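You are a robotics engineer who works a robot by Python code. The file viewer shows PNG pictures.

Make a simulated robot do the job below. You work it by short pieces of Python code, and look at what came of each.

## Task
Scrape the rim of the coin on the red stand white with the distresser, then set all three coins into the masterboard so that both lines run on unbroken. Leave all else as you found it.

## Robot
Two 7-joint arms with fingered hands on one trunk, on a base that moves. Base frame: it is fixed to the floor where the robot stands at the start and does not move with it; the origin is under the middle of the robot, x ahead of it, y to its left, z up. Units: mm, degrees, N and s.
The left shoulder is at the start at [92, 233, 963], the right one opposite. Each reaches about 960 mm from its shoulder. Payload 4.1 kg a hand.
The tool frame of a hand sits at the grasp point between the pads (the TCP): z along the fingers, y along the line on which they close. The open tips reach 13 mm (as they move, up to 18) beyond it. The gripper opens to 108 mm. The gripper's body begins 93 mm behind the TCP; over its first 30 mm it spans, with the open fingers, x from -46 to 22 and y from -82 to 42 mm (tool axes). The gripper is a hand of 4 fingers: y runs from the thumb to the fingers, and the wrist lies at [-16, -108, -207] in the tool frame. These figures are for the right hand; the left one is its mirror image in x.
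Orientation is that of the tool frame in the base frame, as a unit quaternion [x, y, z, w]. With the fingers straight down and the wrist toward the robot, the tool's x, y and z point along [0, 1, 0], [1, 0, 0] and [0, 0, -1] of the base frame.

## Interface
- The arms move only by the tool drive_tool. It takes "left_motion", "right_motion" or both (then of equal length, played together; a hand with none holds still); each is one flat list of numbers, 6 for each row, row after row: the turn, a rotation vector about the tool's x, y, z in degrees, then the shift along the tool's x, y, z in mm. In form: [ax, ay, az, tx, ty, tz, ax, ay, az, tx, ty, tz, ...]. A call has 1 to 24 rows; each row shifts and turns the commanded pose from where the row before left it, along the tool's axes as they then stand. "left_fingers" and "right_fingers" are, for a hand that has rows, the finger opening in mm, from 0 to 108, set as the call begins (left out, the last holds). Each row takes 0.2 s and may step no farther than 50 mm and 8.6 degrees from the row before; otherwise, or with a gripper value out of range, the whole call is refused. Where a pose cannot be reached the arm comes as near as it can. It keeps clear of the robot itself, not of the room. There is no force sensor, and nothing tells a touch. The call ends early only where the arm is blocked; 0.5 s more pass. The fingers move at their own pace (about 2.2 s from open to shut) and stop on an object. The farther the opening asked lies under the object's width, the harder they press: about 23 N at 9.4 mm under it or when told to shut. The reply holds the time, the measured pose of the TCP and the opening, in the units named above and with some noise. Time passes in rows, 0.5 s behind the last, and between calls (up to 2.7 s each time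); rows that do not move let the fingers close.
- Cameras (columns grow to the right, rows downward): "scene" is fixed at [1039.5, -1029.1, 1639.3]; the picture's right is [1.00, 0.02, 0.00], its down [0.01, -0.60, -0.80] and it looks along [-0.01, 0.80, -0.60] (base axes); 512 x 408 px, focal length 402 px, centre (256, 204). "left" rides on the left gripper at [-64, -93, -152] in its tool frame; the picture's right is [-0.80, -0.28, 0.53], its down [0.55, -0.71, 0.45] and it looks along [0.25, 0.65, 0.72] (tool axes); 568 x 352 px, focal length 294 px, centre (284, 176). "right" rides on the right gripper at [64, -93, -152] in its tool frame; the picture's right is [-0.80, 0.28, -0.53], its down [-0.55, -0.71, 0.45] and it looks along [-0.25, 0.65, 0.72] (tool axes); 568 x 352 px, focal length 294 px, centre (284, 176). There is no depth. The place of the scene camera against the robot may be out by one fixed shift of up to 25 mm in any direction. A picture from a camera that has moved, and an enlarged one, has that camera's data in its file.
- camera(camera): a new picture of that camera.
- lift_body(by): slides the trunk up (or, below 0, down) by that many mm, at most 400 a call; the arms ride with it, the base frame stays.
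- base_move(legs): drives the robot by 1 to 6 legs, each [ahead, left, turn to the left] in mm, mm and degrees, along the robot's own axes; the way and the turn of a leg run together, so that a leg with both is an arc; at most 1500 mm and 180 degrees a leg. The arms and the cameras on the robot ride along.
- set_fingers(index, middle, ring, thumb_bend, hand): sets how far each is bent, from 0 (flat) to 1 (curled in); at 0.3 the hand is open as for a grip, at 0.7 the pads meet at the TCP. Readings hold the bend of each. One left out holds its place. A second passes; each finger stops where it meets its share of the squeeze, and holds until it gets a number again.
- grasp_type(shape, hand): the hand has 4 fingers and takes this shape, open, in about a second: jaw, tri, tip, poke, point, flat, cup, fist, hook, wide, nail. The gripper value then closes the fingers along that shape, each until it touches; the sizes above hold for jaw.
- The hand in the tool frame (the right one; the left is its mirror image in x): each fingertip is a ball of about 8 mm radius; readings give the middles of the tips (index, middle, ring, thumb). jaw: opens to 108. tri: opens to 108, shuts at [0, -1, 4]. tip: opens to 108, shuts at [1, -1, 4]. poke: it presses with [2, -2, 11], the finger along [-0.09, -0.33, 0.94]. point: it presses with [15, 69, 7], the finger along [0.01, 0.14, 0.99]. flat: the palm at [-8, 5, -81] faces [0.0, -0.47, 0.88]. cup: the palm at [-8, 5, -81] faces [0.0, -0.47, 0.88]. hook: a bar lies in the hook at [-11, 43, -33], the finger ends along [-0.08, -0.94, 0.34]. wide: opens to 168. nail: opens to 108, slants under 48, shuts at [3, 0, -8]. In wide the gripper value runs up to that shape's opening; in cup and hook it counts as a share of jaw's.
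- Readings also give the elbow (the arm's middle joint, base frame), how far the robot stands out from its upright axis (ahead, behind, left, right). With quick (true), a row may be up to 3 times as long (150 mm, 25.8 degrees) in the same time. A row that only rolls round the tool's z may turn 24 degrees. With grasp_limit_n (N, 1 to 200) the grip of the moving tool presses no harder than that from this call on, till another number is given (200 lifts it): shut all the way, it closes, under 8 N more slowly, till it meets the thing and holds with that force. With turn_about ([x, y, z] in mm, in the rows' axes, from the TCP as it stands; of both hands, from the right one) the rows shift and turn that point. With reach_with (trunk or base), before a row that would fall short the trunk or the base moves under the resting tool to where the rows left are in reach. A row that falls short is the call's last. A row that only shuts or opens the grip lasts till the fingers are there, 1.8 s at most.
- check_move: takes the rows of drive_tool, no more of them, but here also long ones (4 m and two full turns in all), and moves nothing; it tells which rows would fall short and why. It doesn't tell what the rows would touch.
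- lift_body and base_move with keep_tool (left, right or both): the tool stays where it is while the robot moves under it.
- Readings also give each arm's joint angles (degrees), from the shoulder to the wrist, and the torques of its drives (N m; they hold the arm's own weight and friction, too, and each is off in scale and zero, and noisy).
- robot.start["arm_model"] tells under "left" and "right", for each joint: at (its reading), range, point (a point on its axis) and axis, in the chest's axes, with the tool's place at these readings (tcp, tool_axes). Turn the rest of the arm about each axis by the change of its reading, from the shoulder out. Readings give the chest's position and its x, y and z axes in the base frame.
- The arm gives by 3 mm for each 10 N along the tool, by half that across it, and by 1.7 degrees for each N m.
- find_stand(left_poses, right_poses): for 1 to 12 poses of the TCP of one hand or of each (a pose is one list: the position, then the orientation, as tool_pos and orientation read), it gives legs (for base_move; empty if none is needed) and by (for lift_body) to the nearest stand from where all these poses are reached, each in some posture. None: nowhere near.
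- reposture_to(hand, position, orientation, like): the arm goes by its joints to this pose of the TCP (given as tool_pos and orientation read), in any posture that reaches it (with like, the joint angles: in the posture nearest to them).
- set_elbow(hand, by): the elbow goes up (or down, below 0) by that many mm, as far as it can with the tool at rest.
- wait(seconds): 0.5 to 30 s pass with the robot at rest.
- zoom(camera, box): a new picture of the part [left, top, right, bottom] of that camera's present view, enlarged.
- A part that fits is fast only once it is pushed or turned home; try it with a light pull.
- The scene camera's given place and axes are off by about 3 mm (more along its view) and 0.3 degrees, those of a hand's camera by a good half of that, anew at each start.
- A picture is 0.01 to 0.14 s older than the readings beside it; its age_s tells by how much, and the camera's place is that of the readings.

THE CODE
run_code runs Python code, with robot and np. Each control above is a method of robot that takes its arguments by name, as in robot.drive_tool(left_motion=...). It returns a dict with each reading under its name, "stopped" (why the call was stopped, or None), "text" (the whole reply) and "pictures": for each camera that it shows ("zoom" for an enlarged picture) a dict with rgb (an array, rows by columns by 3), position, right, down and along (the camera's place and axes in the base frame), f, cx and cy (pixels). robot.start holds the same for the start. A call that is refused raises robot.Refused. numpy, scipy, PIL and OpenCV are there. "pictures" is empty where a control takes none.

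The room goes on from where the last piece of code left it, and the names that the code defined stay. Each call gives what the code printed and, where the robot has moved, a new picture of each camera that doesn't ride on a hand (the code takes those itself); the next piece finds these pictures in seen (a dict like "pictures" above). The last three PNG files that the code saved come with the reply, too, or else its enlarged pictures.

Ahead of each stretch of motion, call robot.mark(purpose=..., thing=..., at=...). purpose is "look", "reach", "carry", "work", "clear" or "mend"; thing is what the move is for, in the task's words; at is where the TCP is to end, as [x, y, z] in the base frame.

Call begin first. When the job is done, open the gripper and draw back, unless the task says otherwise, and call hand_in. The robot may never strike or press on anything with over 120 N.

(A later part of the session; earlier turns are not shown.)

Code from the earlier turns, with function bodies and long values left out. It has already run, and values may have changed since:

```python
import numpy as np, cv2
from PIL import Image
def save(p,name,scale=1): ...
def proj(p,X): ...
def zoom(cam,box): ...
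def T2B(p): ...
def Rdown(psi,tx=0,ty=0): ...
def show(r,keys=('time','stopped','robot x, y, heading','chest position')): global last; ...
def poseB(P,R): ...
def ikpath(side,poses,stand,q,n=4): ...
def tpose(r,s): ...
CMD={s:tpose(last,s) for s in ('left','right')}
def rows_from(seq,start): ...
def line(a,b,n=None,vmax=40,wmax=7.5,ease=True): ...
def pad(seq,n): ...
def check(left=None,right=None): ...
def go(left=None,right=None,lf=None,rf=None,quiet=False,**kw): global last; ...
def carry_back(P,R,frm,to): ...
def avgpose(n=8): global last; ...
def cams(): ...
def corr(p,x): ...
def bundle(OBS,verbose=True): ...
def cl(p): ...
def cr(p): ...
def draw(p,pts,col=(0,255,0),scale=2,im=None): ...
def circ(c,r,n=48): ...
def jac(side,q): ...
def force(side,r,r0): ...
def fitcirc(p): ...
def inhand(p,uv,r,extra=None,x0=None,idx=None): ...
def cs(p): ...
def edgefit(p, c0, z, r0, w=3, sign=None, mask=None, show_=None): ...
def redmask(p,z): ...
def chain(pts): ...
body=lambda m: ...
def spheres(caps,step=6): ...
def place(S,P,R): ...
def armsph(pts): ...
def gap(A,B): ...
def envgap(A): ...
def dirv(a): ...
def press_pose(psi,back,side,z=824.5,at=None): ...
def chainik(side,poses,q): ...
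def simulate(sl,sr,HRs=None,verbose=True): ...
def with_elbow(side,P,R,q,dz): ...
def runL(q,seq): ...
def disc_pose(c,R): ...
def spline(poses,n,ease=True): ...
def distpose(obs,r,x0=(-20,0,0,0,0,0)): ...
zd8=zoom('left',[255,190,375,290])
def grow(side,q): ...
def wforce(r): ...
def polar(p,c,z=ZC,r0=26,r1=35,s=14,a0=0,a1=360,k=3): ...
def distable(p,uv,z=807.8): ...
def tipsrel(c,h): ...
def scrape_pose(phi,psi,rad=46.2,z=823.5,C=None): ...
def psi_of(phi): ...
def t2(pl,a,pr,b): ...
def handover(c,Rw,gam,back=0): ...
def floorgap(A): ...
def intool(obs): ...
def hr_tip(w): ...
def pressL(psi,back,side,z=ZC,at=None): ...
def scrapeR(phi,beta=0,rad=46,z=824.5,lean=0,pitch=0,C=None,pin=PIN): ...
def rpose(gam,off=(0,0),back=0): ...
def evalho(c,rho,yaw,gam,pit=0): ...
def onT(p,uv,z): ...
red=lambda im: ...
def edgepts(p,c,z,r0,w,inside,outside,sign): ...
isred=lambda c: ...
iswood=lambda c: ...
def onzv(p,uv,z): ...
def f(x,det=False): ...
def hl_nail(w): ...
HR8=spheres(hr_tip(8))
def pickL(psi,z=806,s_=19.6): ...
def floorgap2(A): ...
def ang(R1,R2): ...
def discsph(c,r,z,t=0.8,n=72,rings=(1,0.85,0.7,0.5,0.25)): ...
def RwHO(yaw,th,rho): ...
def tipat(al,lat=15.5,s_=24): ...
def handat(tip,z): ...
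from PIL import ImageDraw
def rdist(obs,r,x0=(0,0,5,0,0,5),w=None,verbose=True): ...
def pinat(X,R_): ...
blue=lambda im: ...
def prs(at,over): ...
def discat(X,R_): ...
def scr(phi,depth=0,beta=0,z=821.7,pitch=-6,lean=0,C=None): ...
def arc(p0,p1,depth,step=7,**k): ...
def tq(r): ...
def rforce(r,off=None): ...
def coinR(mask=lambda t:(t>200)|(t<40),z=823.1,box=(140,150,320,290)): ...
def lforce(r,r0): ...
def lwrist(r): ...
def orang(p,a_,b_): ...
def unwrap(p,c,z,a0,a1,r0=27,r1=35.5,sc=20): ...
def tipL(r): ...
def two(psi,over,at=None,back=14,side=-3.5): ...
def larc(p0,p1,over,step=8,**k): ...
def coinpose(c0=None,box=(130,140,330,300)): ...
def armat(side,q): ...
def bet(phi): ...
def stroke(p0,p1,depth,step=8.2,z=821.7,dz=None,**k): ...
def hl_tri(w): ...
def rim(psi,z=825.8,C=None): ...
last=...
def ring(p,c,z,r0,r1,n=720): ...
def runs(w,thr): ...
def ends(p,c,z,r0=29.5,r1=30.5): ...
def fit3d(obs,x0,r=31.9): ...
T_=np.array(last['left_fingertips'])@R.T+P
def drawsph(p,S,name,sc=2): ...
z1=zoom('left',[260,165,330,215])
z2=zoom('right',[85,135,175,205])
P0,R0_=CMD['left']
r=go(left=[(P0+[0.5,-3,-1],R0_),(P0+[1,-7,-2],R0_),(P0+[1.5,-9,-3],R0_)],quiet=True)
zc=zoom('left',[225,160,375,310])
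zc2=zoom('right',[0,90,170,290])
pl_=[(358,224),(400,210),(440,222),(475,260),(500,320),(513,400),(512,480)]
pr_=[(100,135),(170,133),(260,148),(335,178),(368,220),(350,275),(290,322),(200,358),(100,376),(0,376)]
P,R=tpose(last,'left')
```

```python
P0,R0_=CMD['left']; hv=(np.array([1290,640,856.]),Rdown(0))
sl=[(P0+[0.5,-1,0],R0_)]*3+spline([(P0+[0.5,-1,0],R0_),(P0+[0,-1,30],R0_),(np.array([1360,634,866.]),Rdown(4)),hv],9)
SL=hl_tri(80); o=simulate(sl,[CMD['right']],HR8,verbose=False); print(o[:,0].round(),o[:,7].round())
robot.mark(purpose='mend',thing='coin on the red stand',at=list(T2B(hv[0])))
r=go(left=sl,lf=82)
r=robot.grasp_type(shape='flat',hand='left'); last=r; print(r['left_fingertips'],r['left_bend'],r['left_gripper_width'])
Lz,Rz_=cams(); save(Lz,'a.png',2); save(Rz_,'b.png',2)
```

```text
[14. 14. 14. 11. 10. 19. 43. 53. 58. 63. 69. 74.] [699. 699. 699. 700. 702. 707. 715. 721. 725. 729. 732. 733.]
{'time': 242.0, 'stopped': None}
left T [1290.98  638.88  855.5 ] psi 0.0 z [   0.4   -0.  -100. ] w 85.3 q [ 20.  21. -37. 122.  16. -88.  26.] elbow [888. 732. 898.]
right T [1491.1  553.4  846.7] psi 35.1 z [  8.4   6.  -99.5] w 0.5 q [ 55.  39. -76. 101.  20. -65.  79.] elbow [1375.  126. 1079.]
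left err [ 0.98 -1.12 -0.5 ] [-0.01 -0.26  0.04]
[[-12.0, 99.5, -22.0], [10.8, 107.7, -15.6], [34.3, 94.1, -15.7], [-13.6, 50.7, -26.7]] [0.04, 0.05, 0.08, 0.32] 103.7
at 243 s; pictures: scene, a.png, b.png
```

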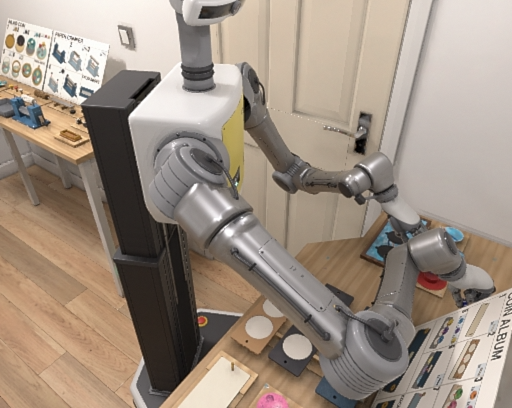

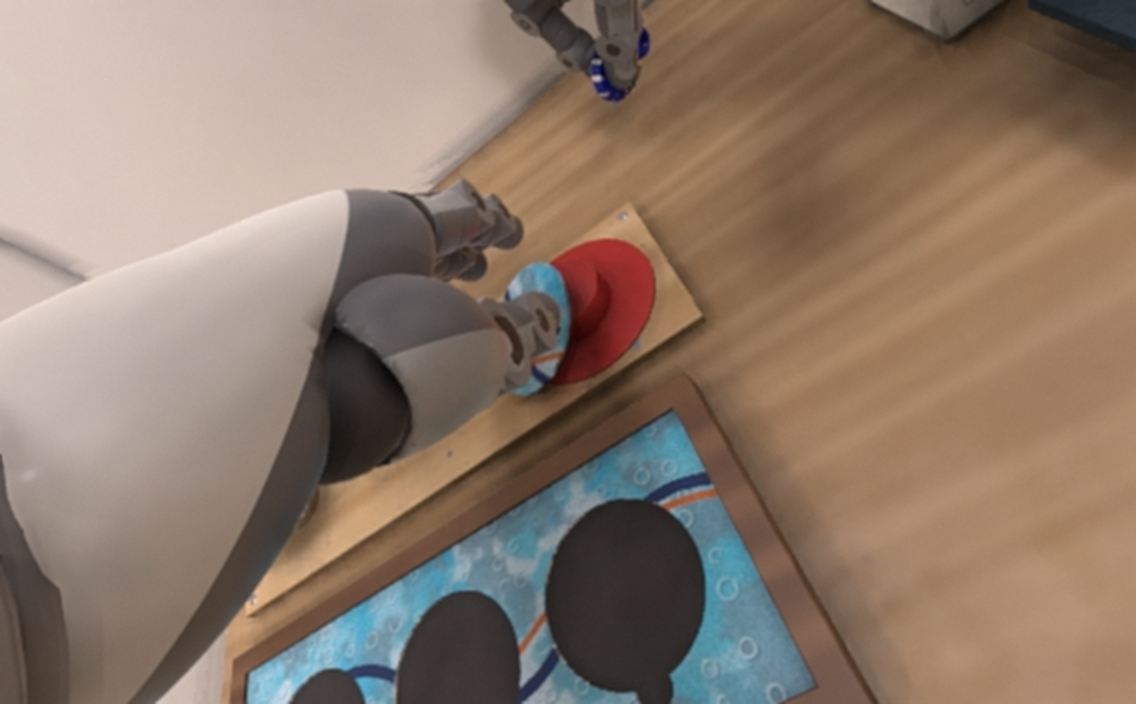

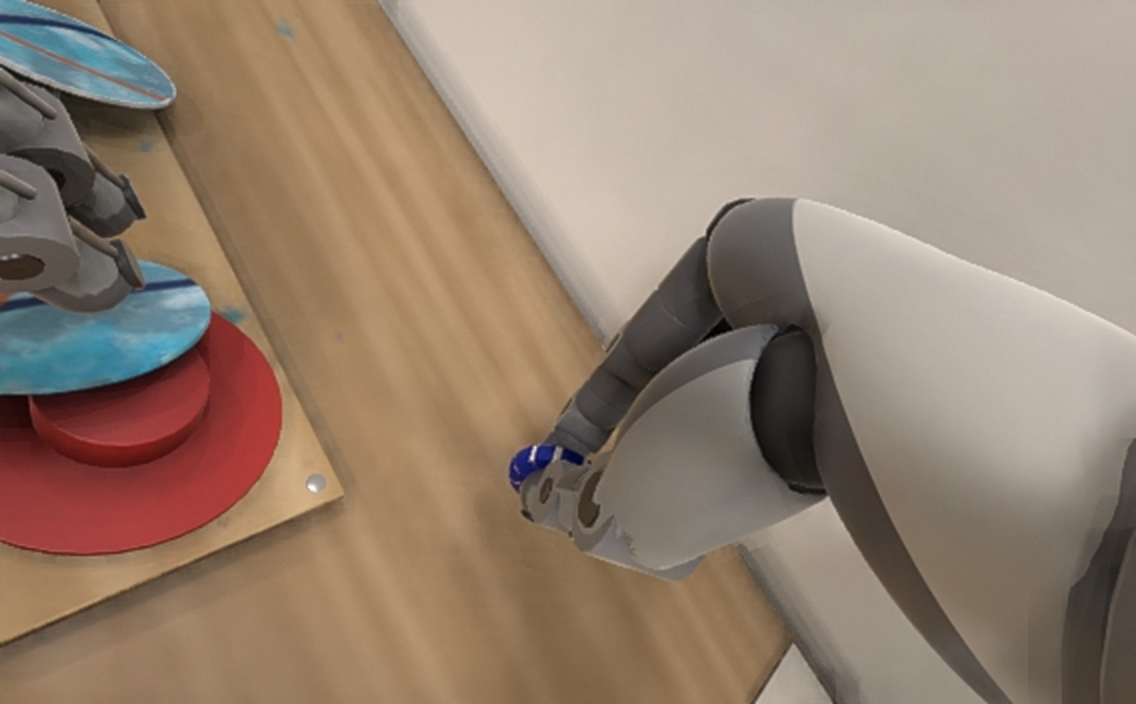

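```python
import inspect
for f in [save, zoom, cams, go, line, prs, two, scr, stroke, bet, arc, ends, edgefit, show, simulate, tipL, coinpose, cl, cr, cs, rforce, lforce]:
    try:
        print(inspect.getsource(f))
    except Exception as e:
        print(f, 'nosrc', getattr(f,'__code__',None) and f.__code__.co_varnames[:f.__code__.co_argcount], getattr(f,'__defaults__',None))
```

```text
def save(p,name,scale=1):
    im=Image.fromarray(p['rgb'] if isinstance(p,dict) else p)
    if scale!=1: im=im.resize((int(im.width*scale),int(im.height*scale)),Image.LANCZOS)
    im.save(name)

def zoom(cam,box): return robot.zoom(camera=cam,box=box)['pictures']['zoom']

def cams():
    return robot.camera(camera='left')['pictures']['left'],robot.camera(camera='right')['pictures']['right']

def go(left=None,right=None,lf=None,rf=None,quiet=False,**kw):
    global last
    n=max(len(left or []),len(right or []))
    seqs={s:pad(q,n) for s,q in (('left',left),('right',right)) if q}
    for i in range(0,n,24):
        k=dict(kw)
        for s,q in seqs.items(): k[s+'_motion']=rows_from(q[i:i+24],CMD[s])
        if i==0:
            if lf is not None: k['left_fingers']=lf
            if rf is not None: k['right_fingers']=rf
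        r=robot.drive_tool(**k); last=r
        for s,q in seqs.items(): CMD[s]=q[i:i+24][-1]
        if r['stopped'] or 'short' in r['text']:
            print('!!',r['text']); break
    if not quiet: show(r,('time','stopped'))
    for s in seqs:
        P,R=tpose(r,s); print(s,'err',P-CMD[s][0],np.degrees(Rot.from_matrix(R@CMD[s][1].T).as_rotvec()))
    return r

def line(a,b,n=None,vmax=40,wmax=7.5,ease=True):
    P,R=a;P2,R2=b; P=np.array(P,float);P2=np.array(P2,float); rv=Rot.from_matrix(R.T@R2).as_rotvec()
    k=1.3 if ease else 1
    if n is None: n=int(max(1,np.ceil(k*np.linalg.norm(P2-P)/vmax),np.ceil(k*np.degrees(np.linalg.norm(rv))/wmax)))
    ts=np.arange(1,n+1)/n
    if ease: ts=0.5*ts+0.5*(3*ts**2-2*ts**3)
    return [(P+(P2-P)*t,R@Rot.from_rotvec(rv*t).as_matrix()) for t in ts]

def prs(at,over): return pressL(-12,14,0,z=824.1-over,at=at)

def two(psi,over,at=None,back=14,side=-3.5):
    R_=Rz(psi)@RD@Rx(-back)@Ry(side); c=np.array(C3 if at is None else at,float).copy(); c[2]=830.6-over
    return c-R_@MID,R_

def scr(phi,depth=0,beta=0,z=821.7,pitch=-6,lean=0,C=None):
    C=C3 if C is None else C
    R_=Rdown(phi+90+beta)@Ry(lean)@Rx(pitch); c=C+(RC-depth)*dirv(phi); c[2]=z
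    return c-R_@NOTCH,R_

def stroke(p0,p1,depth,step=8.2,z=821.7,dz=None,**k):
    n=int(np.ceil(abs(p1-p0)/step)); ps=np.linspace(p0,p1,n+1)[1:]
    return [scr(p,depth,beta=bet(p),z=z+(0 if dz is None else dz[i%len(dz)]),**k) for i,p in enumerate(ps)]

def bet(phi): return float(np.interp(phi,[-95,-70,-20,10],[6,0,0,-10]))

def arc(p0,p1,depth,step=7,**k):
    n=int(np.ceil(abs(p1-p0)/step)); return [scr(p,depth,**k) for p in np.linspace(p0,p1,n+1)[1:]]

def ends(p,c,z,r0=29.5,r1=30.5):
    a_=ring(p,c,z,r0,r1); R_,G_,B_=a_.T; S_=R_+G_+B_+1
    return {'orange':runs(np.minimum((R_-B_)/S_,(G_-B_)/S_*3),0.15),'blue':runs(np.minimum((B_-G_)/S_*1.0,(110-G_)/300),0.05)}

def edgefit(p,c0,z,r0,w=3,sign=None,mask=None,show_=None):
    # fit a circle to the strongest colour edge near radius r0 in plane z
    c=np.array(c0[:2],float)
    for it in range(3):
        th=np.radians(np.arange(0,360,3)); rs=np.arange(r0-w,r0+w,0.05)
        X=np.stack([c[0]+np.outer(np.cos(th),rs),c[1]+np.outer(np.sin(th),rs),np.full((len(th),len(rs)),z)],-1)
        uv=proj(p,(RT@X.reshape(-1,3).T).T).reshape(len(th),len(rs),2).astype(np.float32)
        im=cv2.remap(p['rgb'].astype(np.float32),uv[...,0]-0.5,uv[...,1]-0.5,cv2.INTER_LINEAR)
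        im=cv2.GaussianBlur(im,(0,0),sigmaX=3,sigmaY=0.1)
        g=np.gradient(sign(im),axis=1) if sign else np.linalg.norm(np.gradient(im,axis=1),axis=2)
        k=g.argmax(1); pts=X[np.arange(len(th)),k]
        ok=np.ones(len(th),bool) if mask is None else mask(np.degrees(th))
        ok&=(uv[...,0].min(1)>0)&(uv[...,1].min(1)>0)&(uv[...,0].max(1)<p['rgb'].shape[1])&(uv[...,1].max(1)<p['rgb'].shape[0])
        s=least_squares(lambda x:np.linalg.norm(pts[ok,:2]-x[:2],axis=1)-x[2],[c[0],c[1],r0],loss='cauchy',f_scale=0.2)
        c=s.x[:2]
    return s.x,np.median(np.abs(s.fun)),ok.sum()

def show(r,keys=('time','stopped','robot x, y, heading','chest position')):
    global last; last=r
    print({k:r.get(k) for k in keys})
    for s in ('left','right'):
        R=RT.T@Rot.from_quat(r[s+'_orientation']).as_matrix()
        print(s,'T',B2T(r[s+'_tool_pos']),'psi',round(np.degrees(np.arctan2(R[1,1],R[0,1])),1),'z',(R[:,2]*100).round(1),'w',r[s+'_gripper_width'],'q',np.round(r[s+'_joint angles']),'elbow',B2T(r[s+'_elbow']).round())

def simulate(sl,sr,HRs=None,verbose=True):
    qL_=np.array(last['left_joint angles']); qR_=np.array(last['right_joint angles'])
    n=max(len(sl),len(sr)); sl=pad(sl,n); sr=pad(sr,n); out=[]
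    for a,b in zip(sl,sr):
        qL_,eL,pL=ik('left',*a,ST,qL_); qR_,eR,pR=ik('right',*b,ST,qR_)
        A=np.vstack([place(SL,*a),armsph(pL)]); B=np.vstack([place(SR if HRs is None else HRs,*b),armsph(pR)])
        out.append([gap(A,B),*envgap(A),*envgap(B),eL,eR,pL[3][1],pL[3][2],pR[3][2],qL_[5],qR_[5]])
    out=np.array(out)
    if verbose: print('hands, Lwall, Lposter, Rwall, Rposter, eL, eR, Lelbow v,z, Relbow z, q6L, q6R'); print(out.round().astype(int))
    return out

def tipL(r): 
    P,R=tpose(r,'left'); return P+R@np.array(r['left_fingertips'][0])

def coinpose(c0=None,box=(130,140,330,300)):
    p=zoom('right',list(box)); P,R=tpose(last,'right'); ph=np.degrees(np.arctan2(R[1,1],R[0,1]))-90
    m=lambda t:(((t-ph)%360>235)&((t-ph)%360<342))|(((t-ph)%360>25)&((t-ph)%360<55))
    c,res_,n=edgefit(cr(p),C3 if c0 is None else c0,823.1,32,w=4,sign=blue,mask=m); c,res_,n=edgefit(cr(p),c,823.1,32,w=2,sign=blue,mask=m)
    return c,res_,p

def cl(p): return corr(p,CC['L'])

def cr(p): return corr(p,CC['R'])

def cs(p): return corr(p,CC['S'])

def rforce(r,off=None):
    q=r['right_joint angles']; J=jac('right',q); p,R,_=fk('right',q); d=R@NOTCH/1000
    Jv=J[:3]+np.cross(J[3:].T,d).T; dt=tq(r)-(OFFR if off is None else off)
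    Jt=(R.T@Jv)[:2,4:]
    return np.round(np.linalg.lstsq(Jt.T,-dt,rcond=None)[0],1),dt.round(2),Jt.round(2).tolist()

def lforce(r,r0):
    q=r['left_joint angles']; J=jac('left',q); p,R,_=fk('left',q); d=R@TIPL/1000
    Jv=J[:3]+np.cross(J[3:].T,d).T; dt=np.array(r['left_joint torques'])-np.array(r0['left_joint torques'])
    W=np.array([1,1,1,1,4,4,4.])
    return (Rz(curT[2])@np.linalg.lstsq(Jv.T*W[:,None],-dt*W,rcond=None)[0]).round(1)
at 243 s; pictures: none, as the robot has not moved
```

```python
pl,pr=cams(); ps=robot.camera(camera='scene')['pictures']['scene']
save(pl,'l.png',2); save(pr,'r.png',2)
print(ps['rgb'].shape)
uv=proj(ps,T2B([1400,700,820])); print(uv)
pz=zoom('scene',[int(uv[0]-80),int(uv[1]-70),int(uv[0]+80),int(uv[1]+58)]); save(pz,'s.png',2)
for k,v in last.items():
    if k not in('pictures','text'): print(k,v)
```

```text
(408, 512, 3)
[441.74 263.05]
Traceback (most recent call last):
  File "code174", line 5, in <module>
    pz=zoom('scene',[int(uv[0]-80),int(uv[1]-70),int(uv[0]+80),int(uv[1]+58)]); save(pz,'s.png',2)
  File "code3", line 18, in zoom
    def zoom(cam,box): return robot.zoom(camera=cam,box=box)['pictures']['zoom']
                              ~~~~~~~~~~^^^^^^^^^^^^^^^^^^^^
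Refused: 521 is not a number from 0 to 512
at 243 s; pictures: l.png, r.png
```

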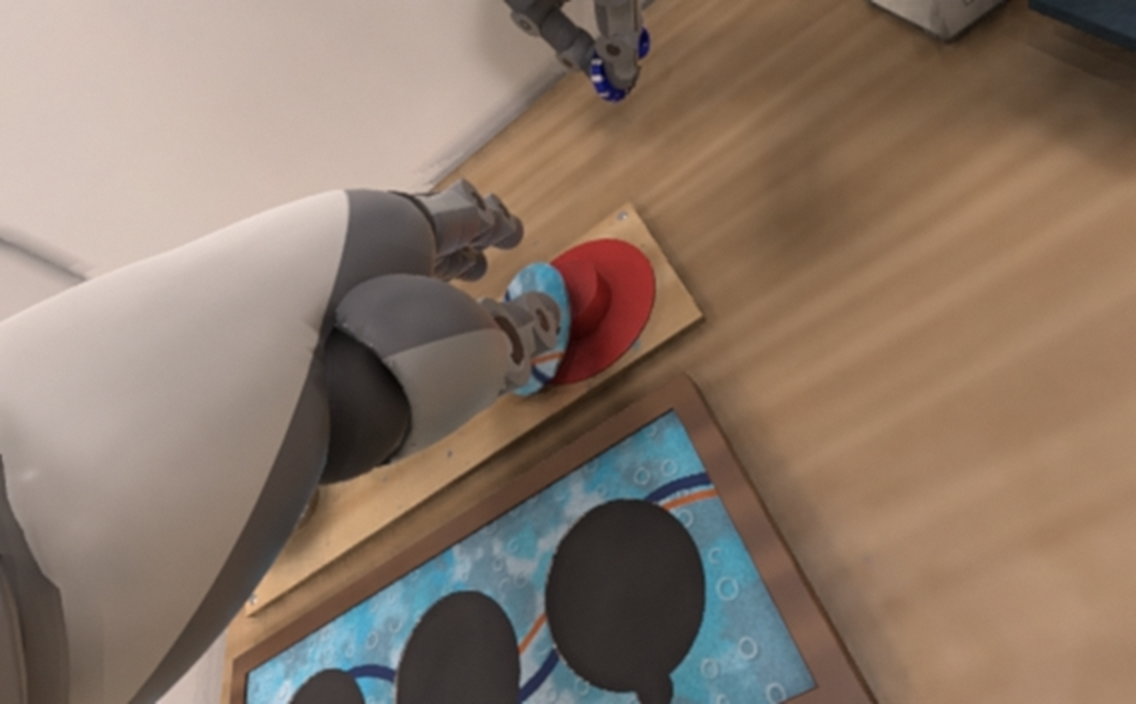

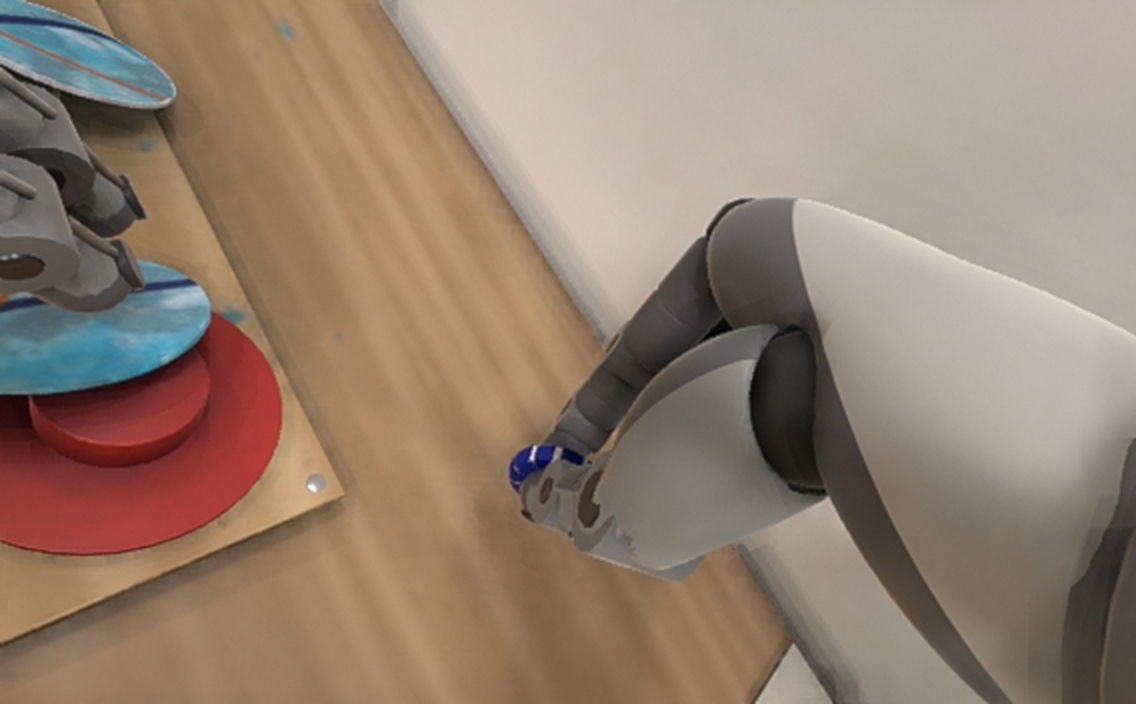

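```python
pz=zoom('scene',[370,190,512,320]); save(pz,'s.png',2)
pz2=zoom('right',[0,0,200,290]); save(pz2,'r.png',2)
pz3=zoom('left',[200,80,380,220]); save(pz3,'l.png',2)
for k,v in last.items():
    if k not in('pictures','text'): print(k,v)
```

```text
stopped None
time 242.9
left_tool_pos [1425.8, -204.8, 855.6]
left_orientation [0.885, 0.466, 0.001, 0.001]
left_gripper_width 103.7
left_shape flat
left_bend [0.04, 0.05, 0.08, 0.32]
left_fingertips [[-12.0, 99.5, -22.0], [10.8, 107.7, -15.6], [34.3, 94.1, -15.7], [-13.6, 50.7, -26.7]]
left_joint angles [20.6, 21.0, -36.6, 122.3, 16.4, -87.7, 25.8]
left_joint torques [7.49, 1.7, 6.49, 7.88, -0.93, 0.94, 0.03]
left_elbow [1146.8, 100.0, 898.1]
right_tool_pos [1542.3, -388.5, 846.8]
right_orientation [0.702, 0.71, 0.037, 0.036]
right_gripper_width 0.5
right_shape tip
right_bend [0.7, 1.0, 1.0, 0.69]
right_fingertips [[1.6, 5.1, 4.6], [-9.2, -1.8, -63.2], [-26.4, -4.2, -70.9], [0.6, -8.3, 2.7]]
right_joint angles [54.8, 39.4, -75.6, 101.1, 20.0, -64.8, 79.0]
right_joint torques [19.41, 9.17, 12.15, 2.44, -1.56, 0.23, -0.05]
right_elbow [1204.7, -675.0, 1079.4]
trunk travel left (down, up) [-737.0, 203.0]
robot x, y, heading [869.5, -219.1, -7.3]
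stands out [728.0, 289.0, 426.0, 474.0]
chest position [872.6, -219.2, 1230.0]
chest axes [[0.9915, -0.1298, -0.0039], [0.1298, 0.9915, 0.0002], [0.0039, -0.0007, 1.0]]
at 243 s; pictures: s.png, r.png, l.png
```

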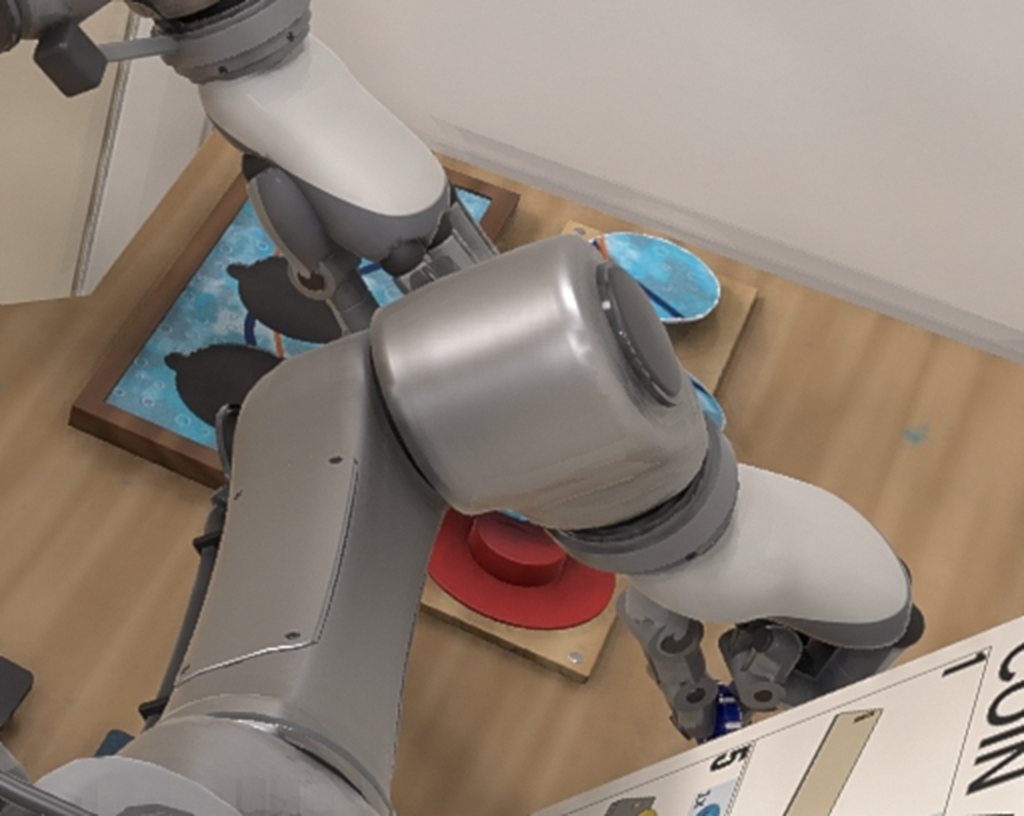

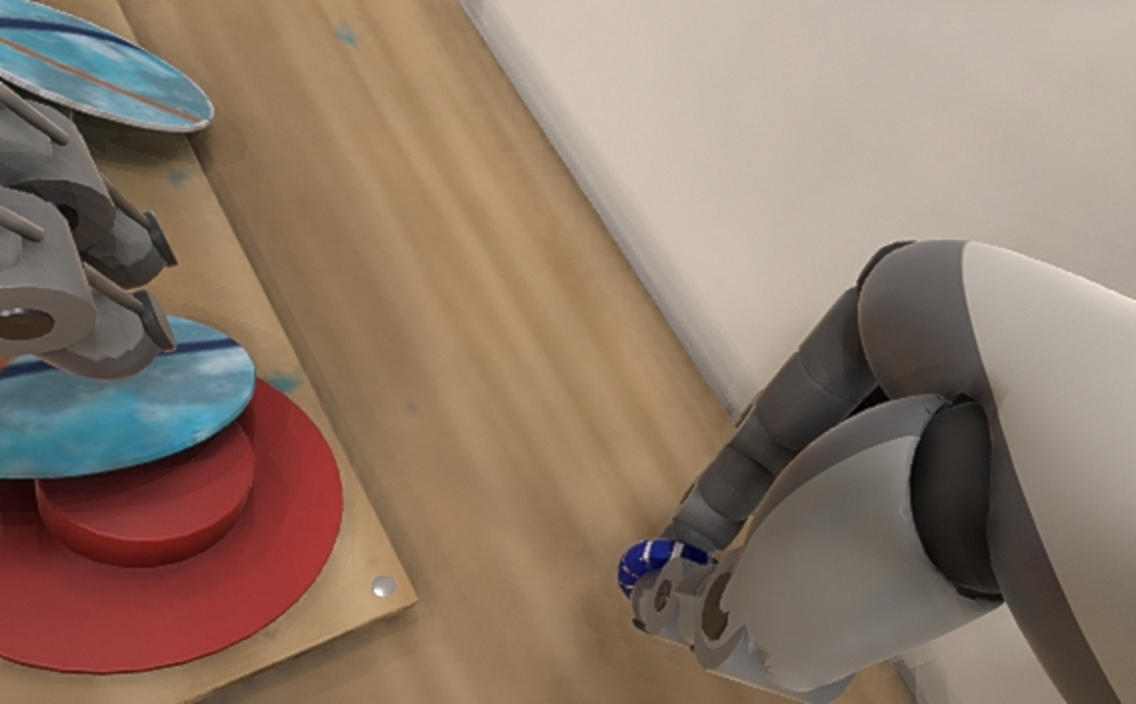

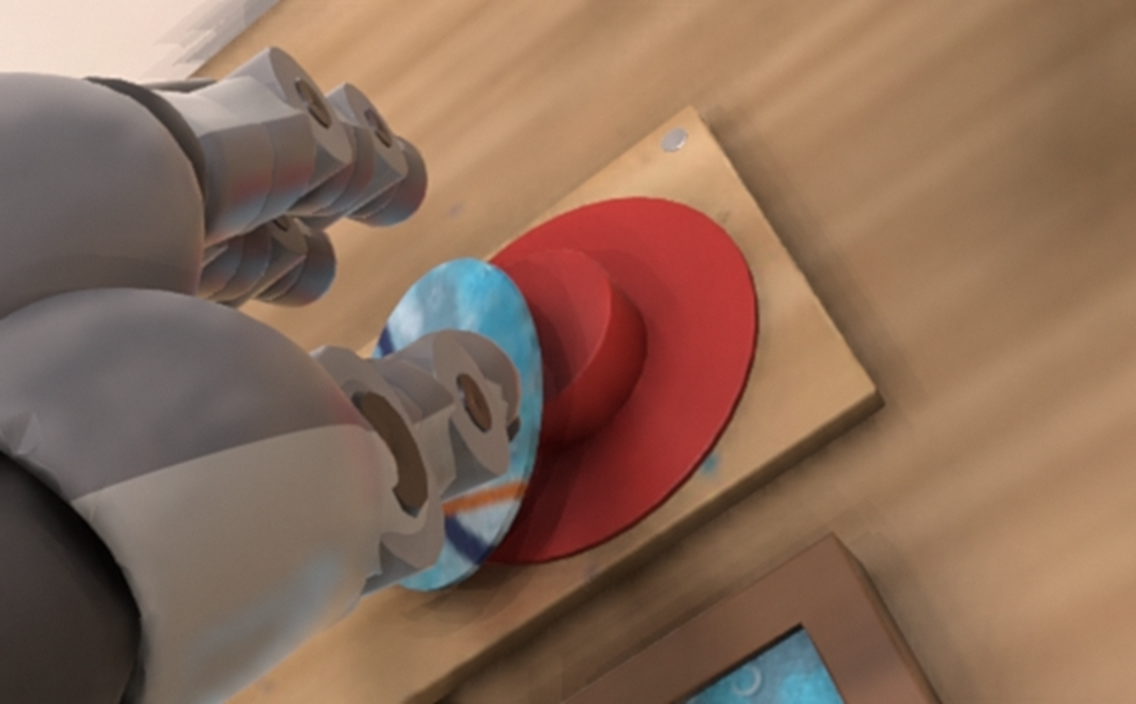

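```python
save(ps,'s.png',2)
pz=zoom('scene',[420,280,512,408]); save(pz,'s2.png',2)
import os; print([f for f in os.listdir('.') if f.endswith('.png')])
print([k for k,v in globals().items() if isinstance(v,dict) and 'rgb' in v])
```

```text
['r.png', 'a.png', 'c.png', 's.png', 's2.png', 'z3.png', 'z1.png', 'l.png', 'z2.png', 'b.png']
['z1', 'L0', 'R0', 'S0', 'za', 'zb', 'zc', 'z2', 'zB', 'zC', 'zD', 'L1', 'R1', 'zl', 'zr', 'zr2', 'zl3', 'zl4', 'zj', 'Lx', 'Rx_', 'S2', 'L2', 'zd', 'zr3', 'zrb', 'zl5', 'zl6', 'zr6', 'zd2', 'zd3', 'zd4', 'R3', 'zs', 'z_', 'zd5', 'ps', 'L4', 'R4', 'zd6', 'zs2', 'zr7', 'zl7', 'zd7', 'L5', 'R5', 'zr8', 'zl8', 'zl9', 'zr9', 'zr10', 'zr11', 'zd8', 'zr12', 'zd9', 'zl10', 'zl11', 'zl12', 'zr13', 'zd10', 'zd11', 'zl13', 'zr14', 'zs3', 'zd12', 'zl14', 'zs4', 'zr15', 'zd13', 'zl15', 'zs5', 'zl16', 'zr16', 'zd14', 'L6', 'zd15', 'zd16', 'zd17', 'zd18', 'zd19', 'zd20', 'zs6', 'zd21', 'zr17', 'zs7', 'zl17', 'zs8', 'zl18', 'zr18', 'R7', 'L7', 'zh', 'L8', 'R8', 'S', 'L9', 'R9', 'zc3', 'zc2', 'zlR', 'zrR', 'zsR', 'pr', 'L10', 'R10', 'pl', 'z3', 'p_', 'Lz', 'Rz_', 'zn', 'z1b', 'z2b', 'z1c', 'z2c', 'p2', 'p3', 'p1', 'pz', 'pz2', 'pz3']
at 243 s; pictures: s.png, s2.png
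```

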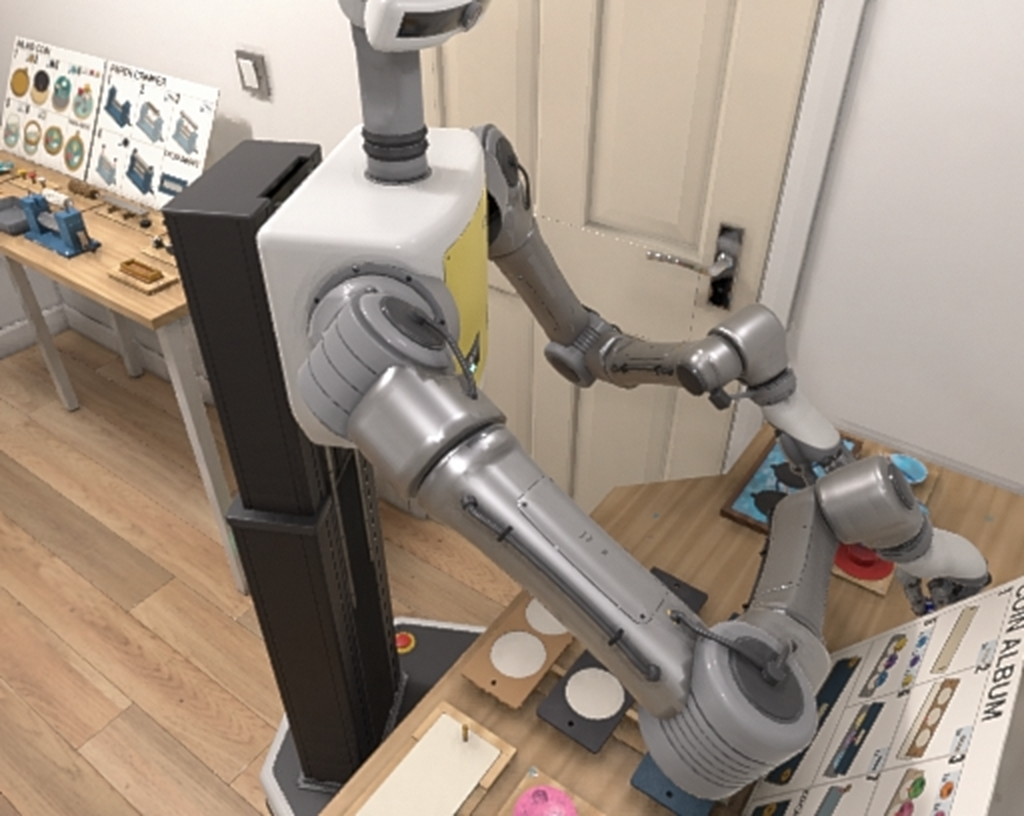

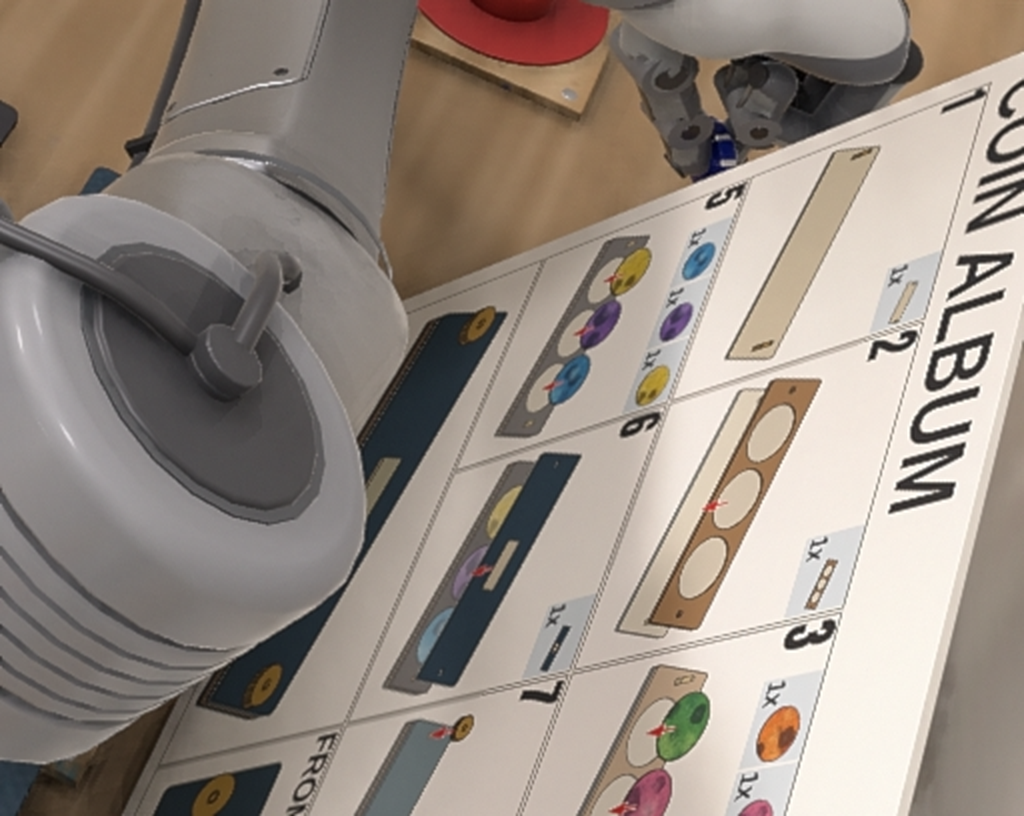

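```python
def sheet(names,fn,cols=3,w=480):
    ims=[]
    for n in names:
        im=Image.fromarray(globals()[n]['rgb']); im=im.resize((w,int(im.height*w/im.width)))
        from PIL import ImageDraw
        ImageDraw.Draw(im).text((5,5),n,fill=(255,255,0)); ims.append(im)
    h=max(i.height for i in ims); rows=(len(ims)+cols-1)//cols
    S_=Image.new('RGB',(w*cols,h*rows))
    for i,im in enumerate(ims): S_.paste(im,((i%cols)*w,(i//cols)*h))
    S_.save(fn)
sheet(['zd','zd2','zd3','zd4','zd5','zd6','zd7','zd8','zd9'],'a.png')
sheet(['zd10','zd11','zd12','zd13','zd14','zd15','zd16','zd17','zd18'],'b.png')
sheet(['zd19','zd20','zd21','zn','z1b','z2b','z1c','z2c','p1'],'c.png')
```

```text
at 243 s; pictures: a.png, b.png, c.png
```

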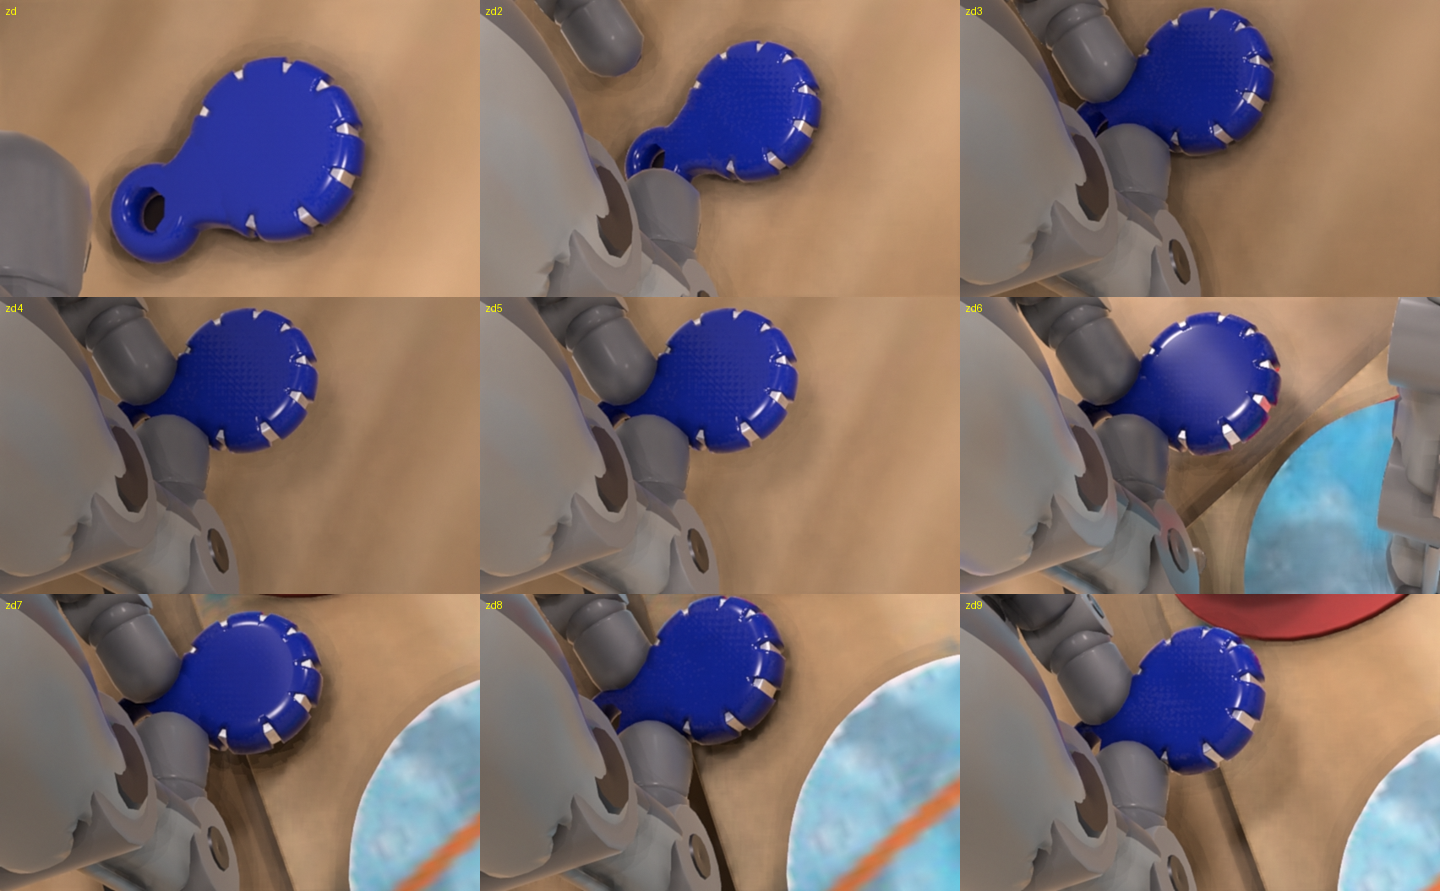

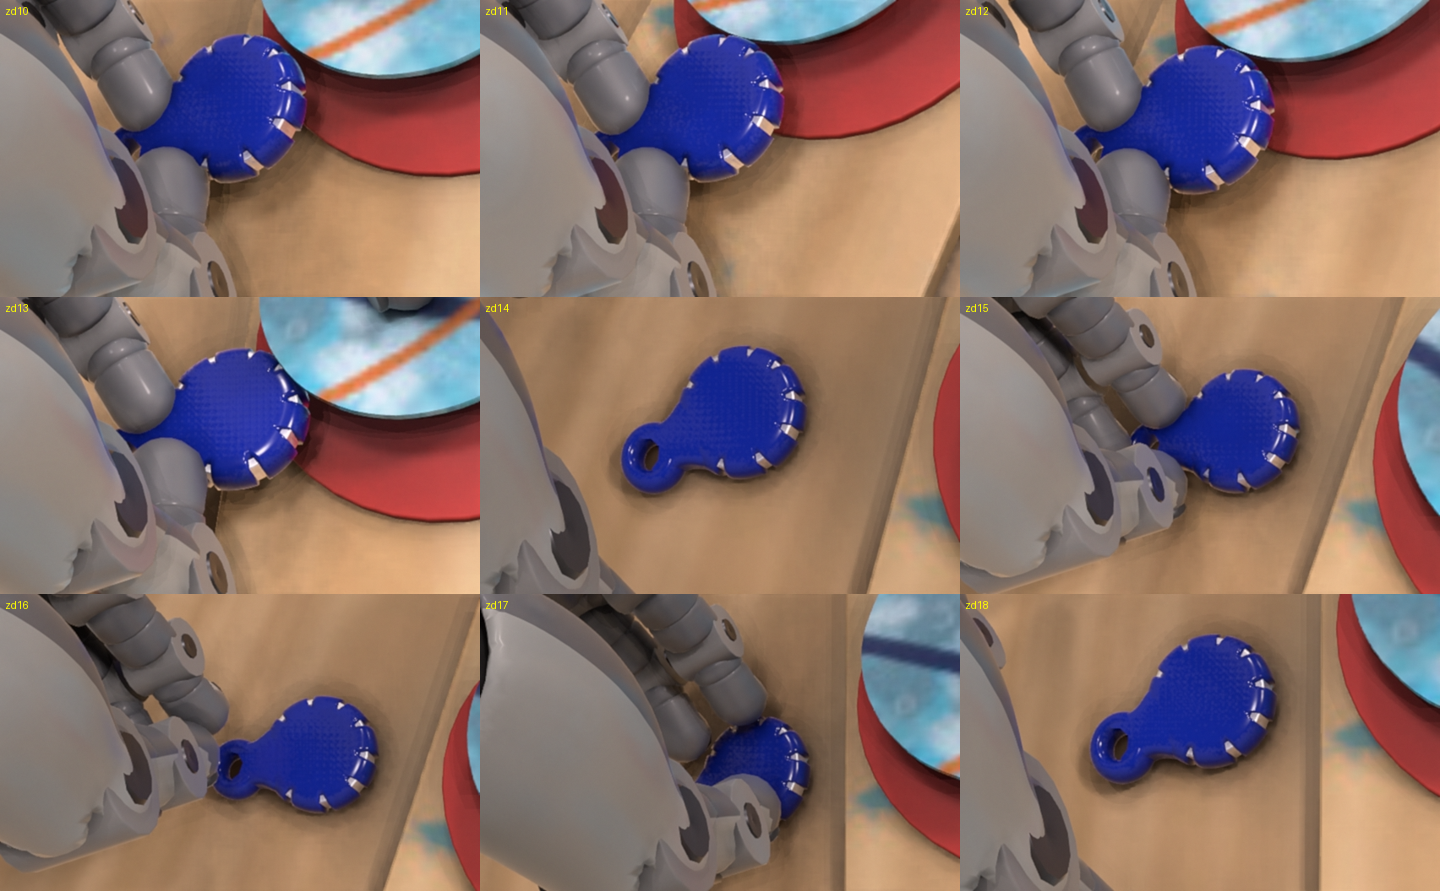

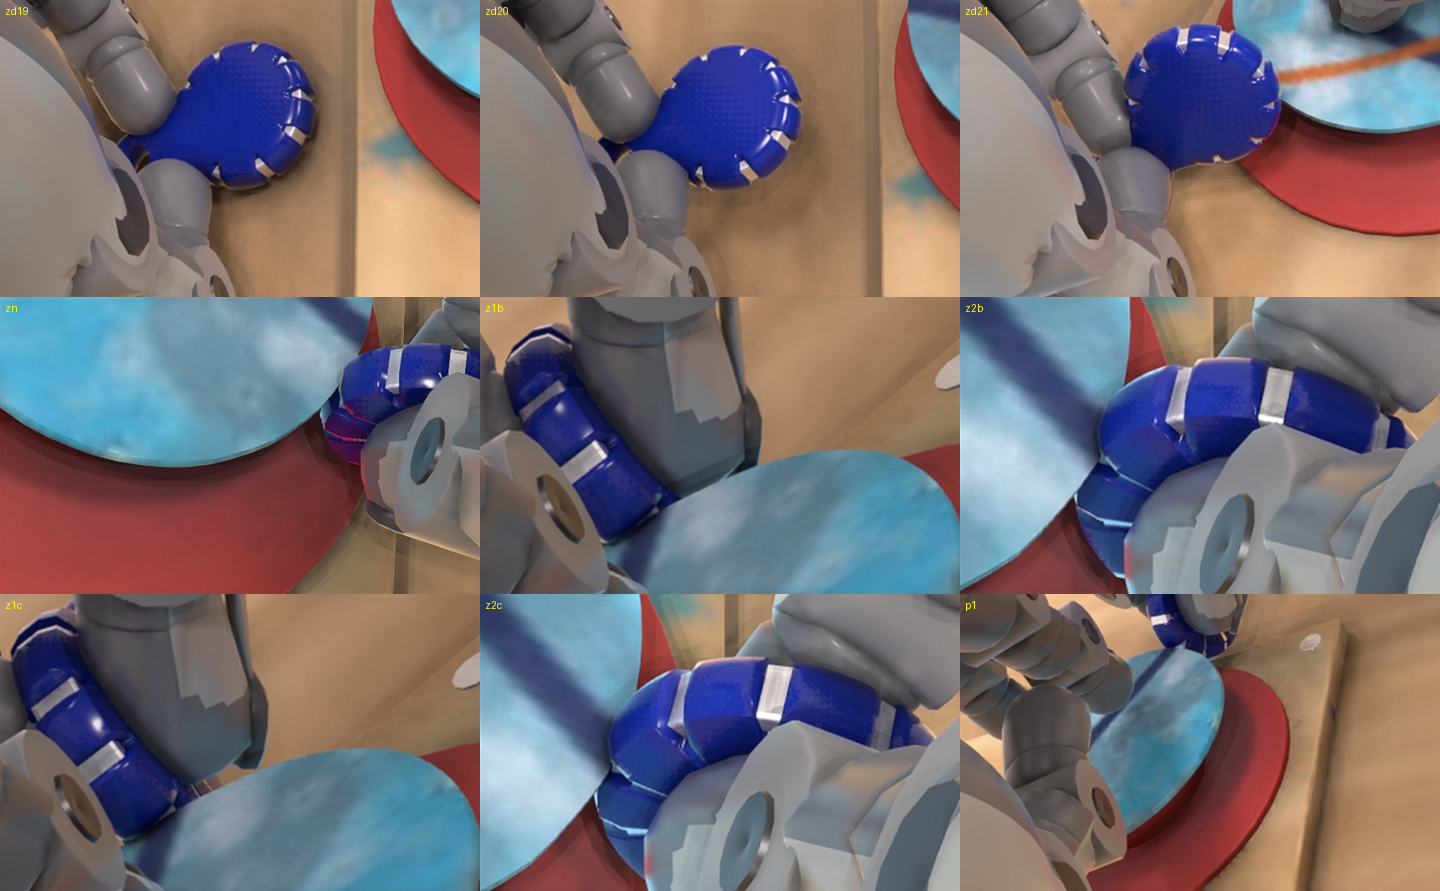

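```python
sheet(['zc3','zc2','zlR','zrR','zsR','zh','Lz','Rz_','p2'],'a.png')
save(zd8,'b.png',2)
p=zoom('right',[0,0,100,62]); save(p,'c.png',2)
```

```text
at 243 s; pictures: a.png, b.png, c.png
```

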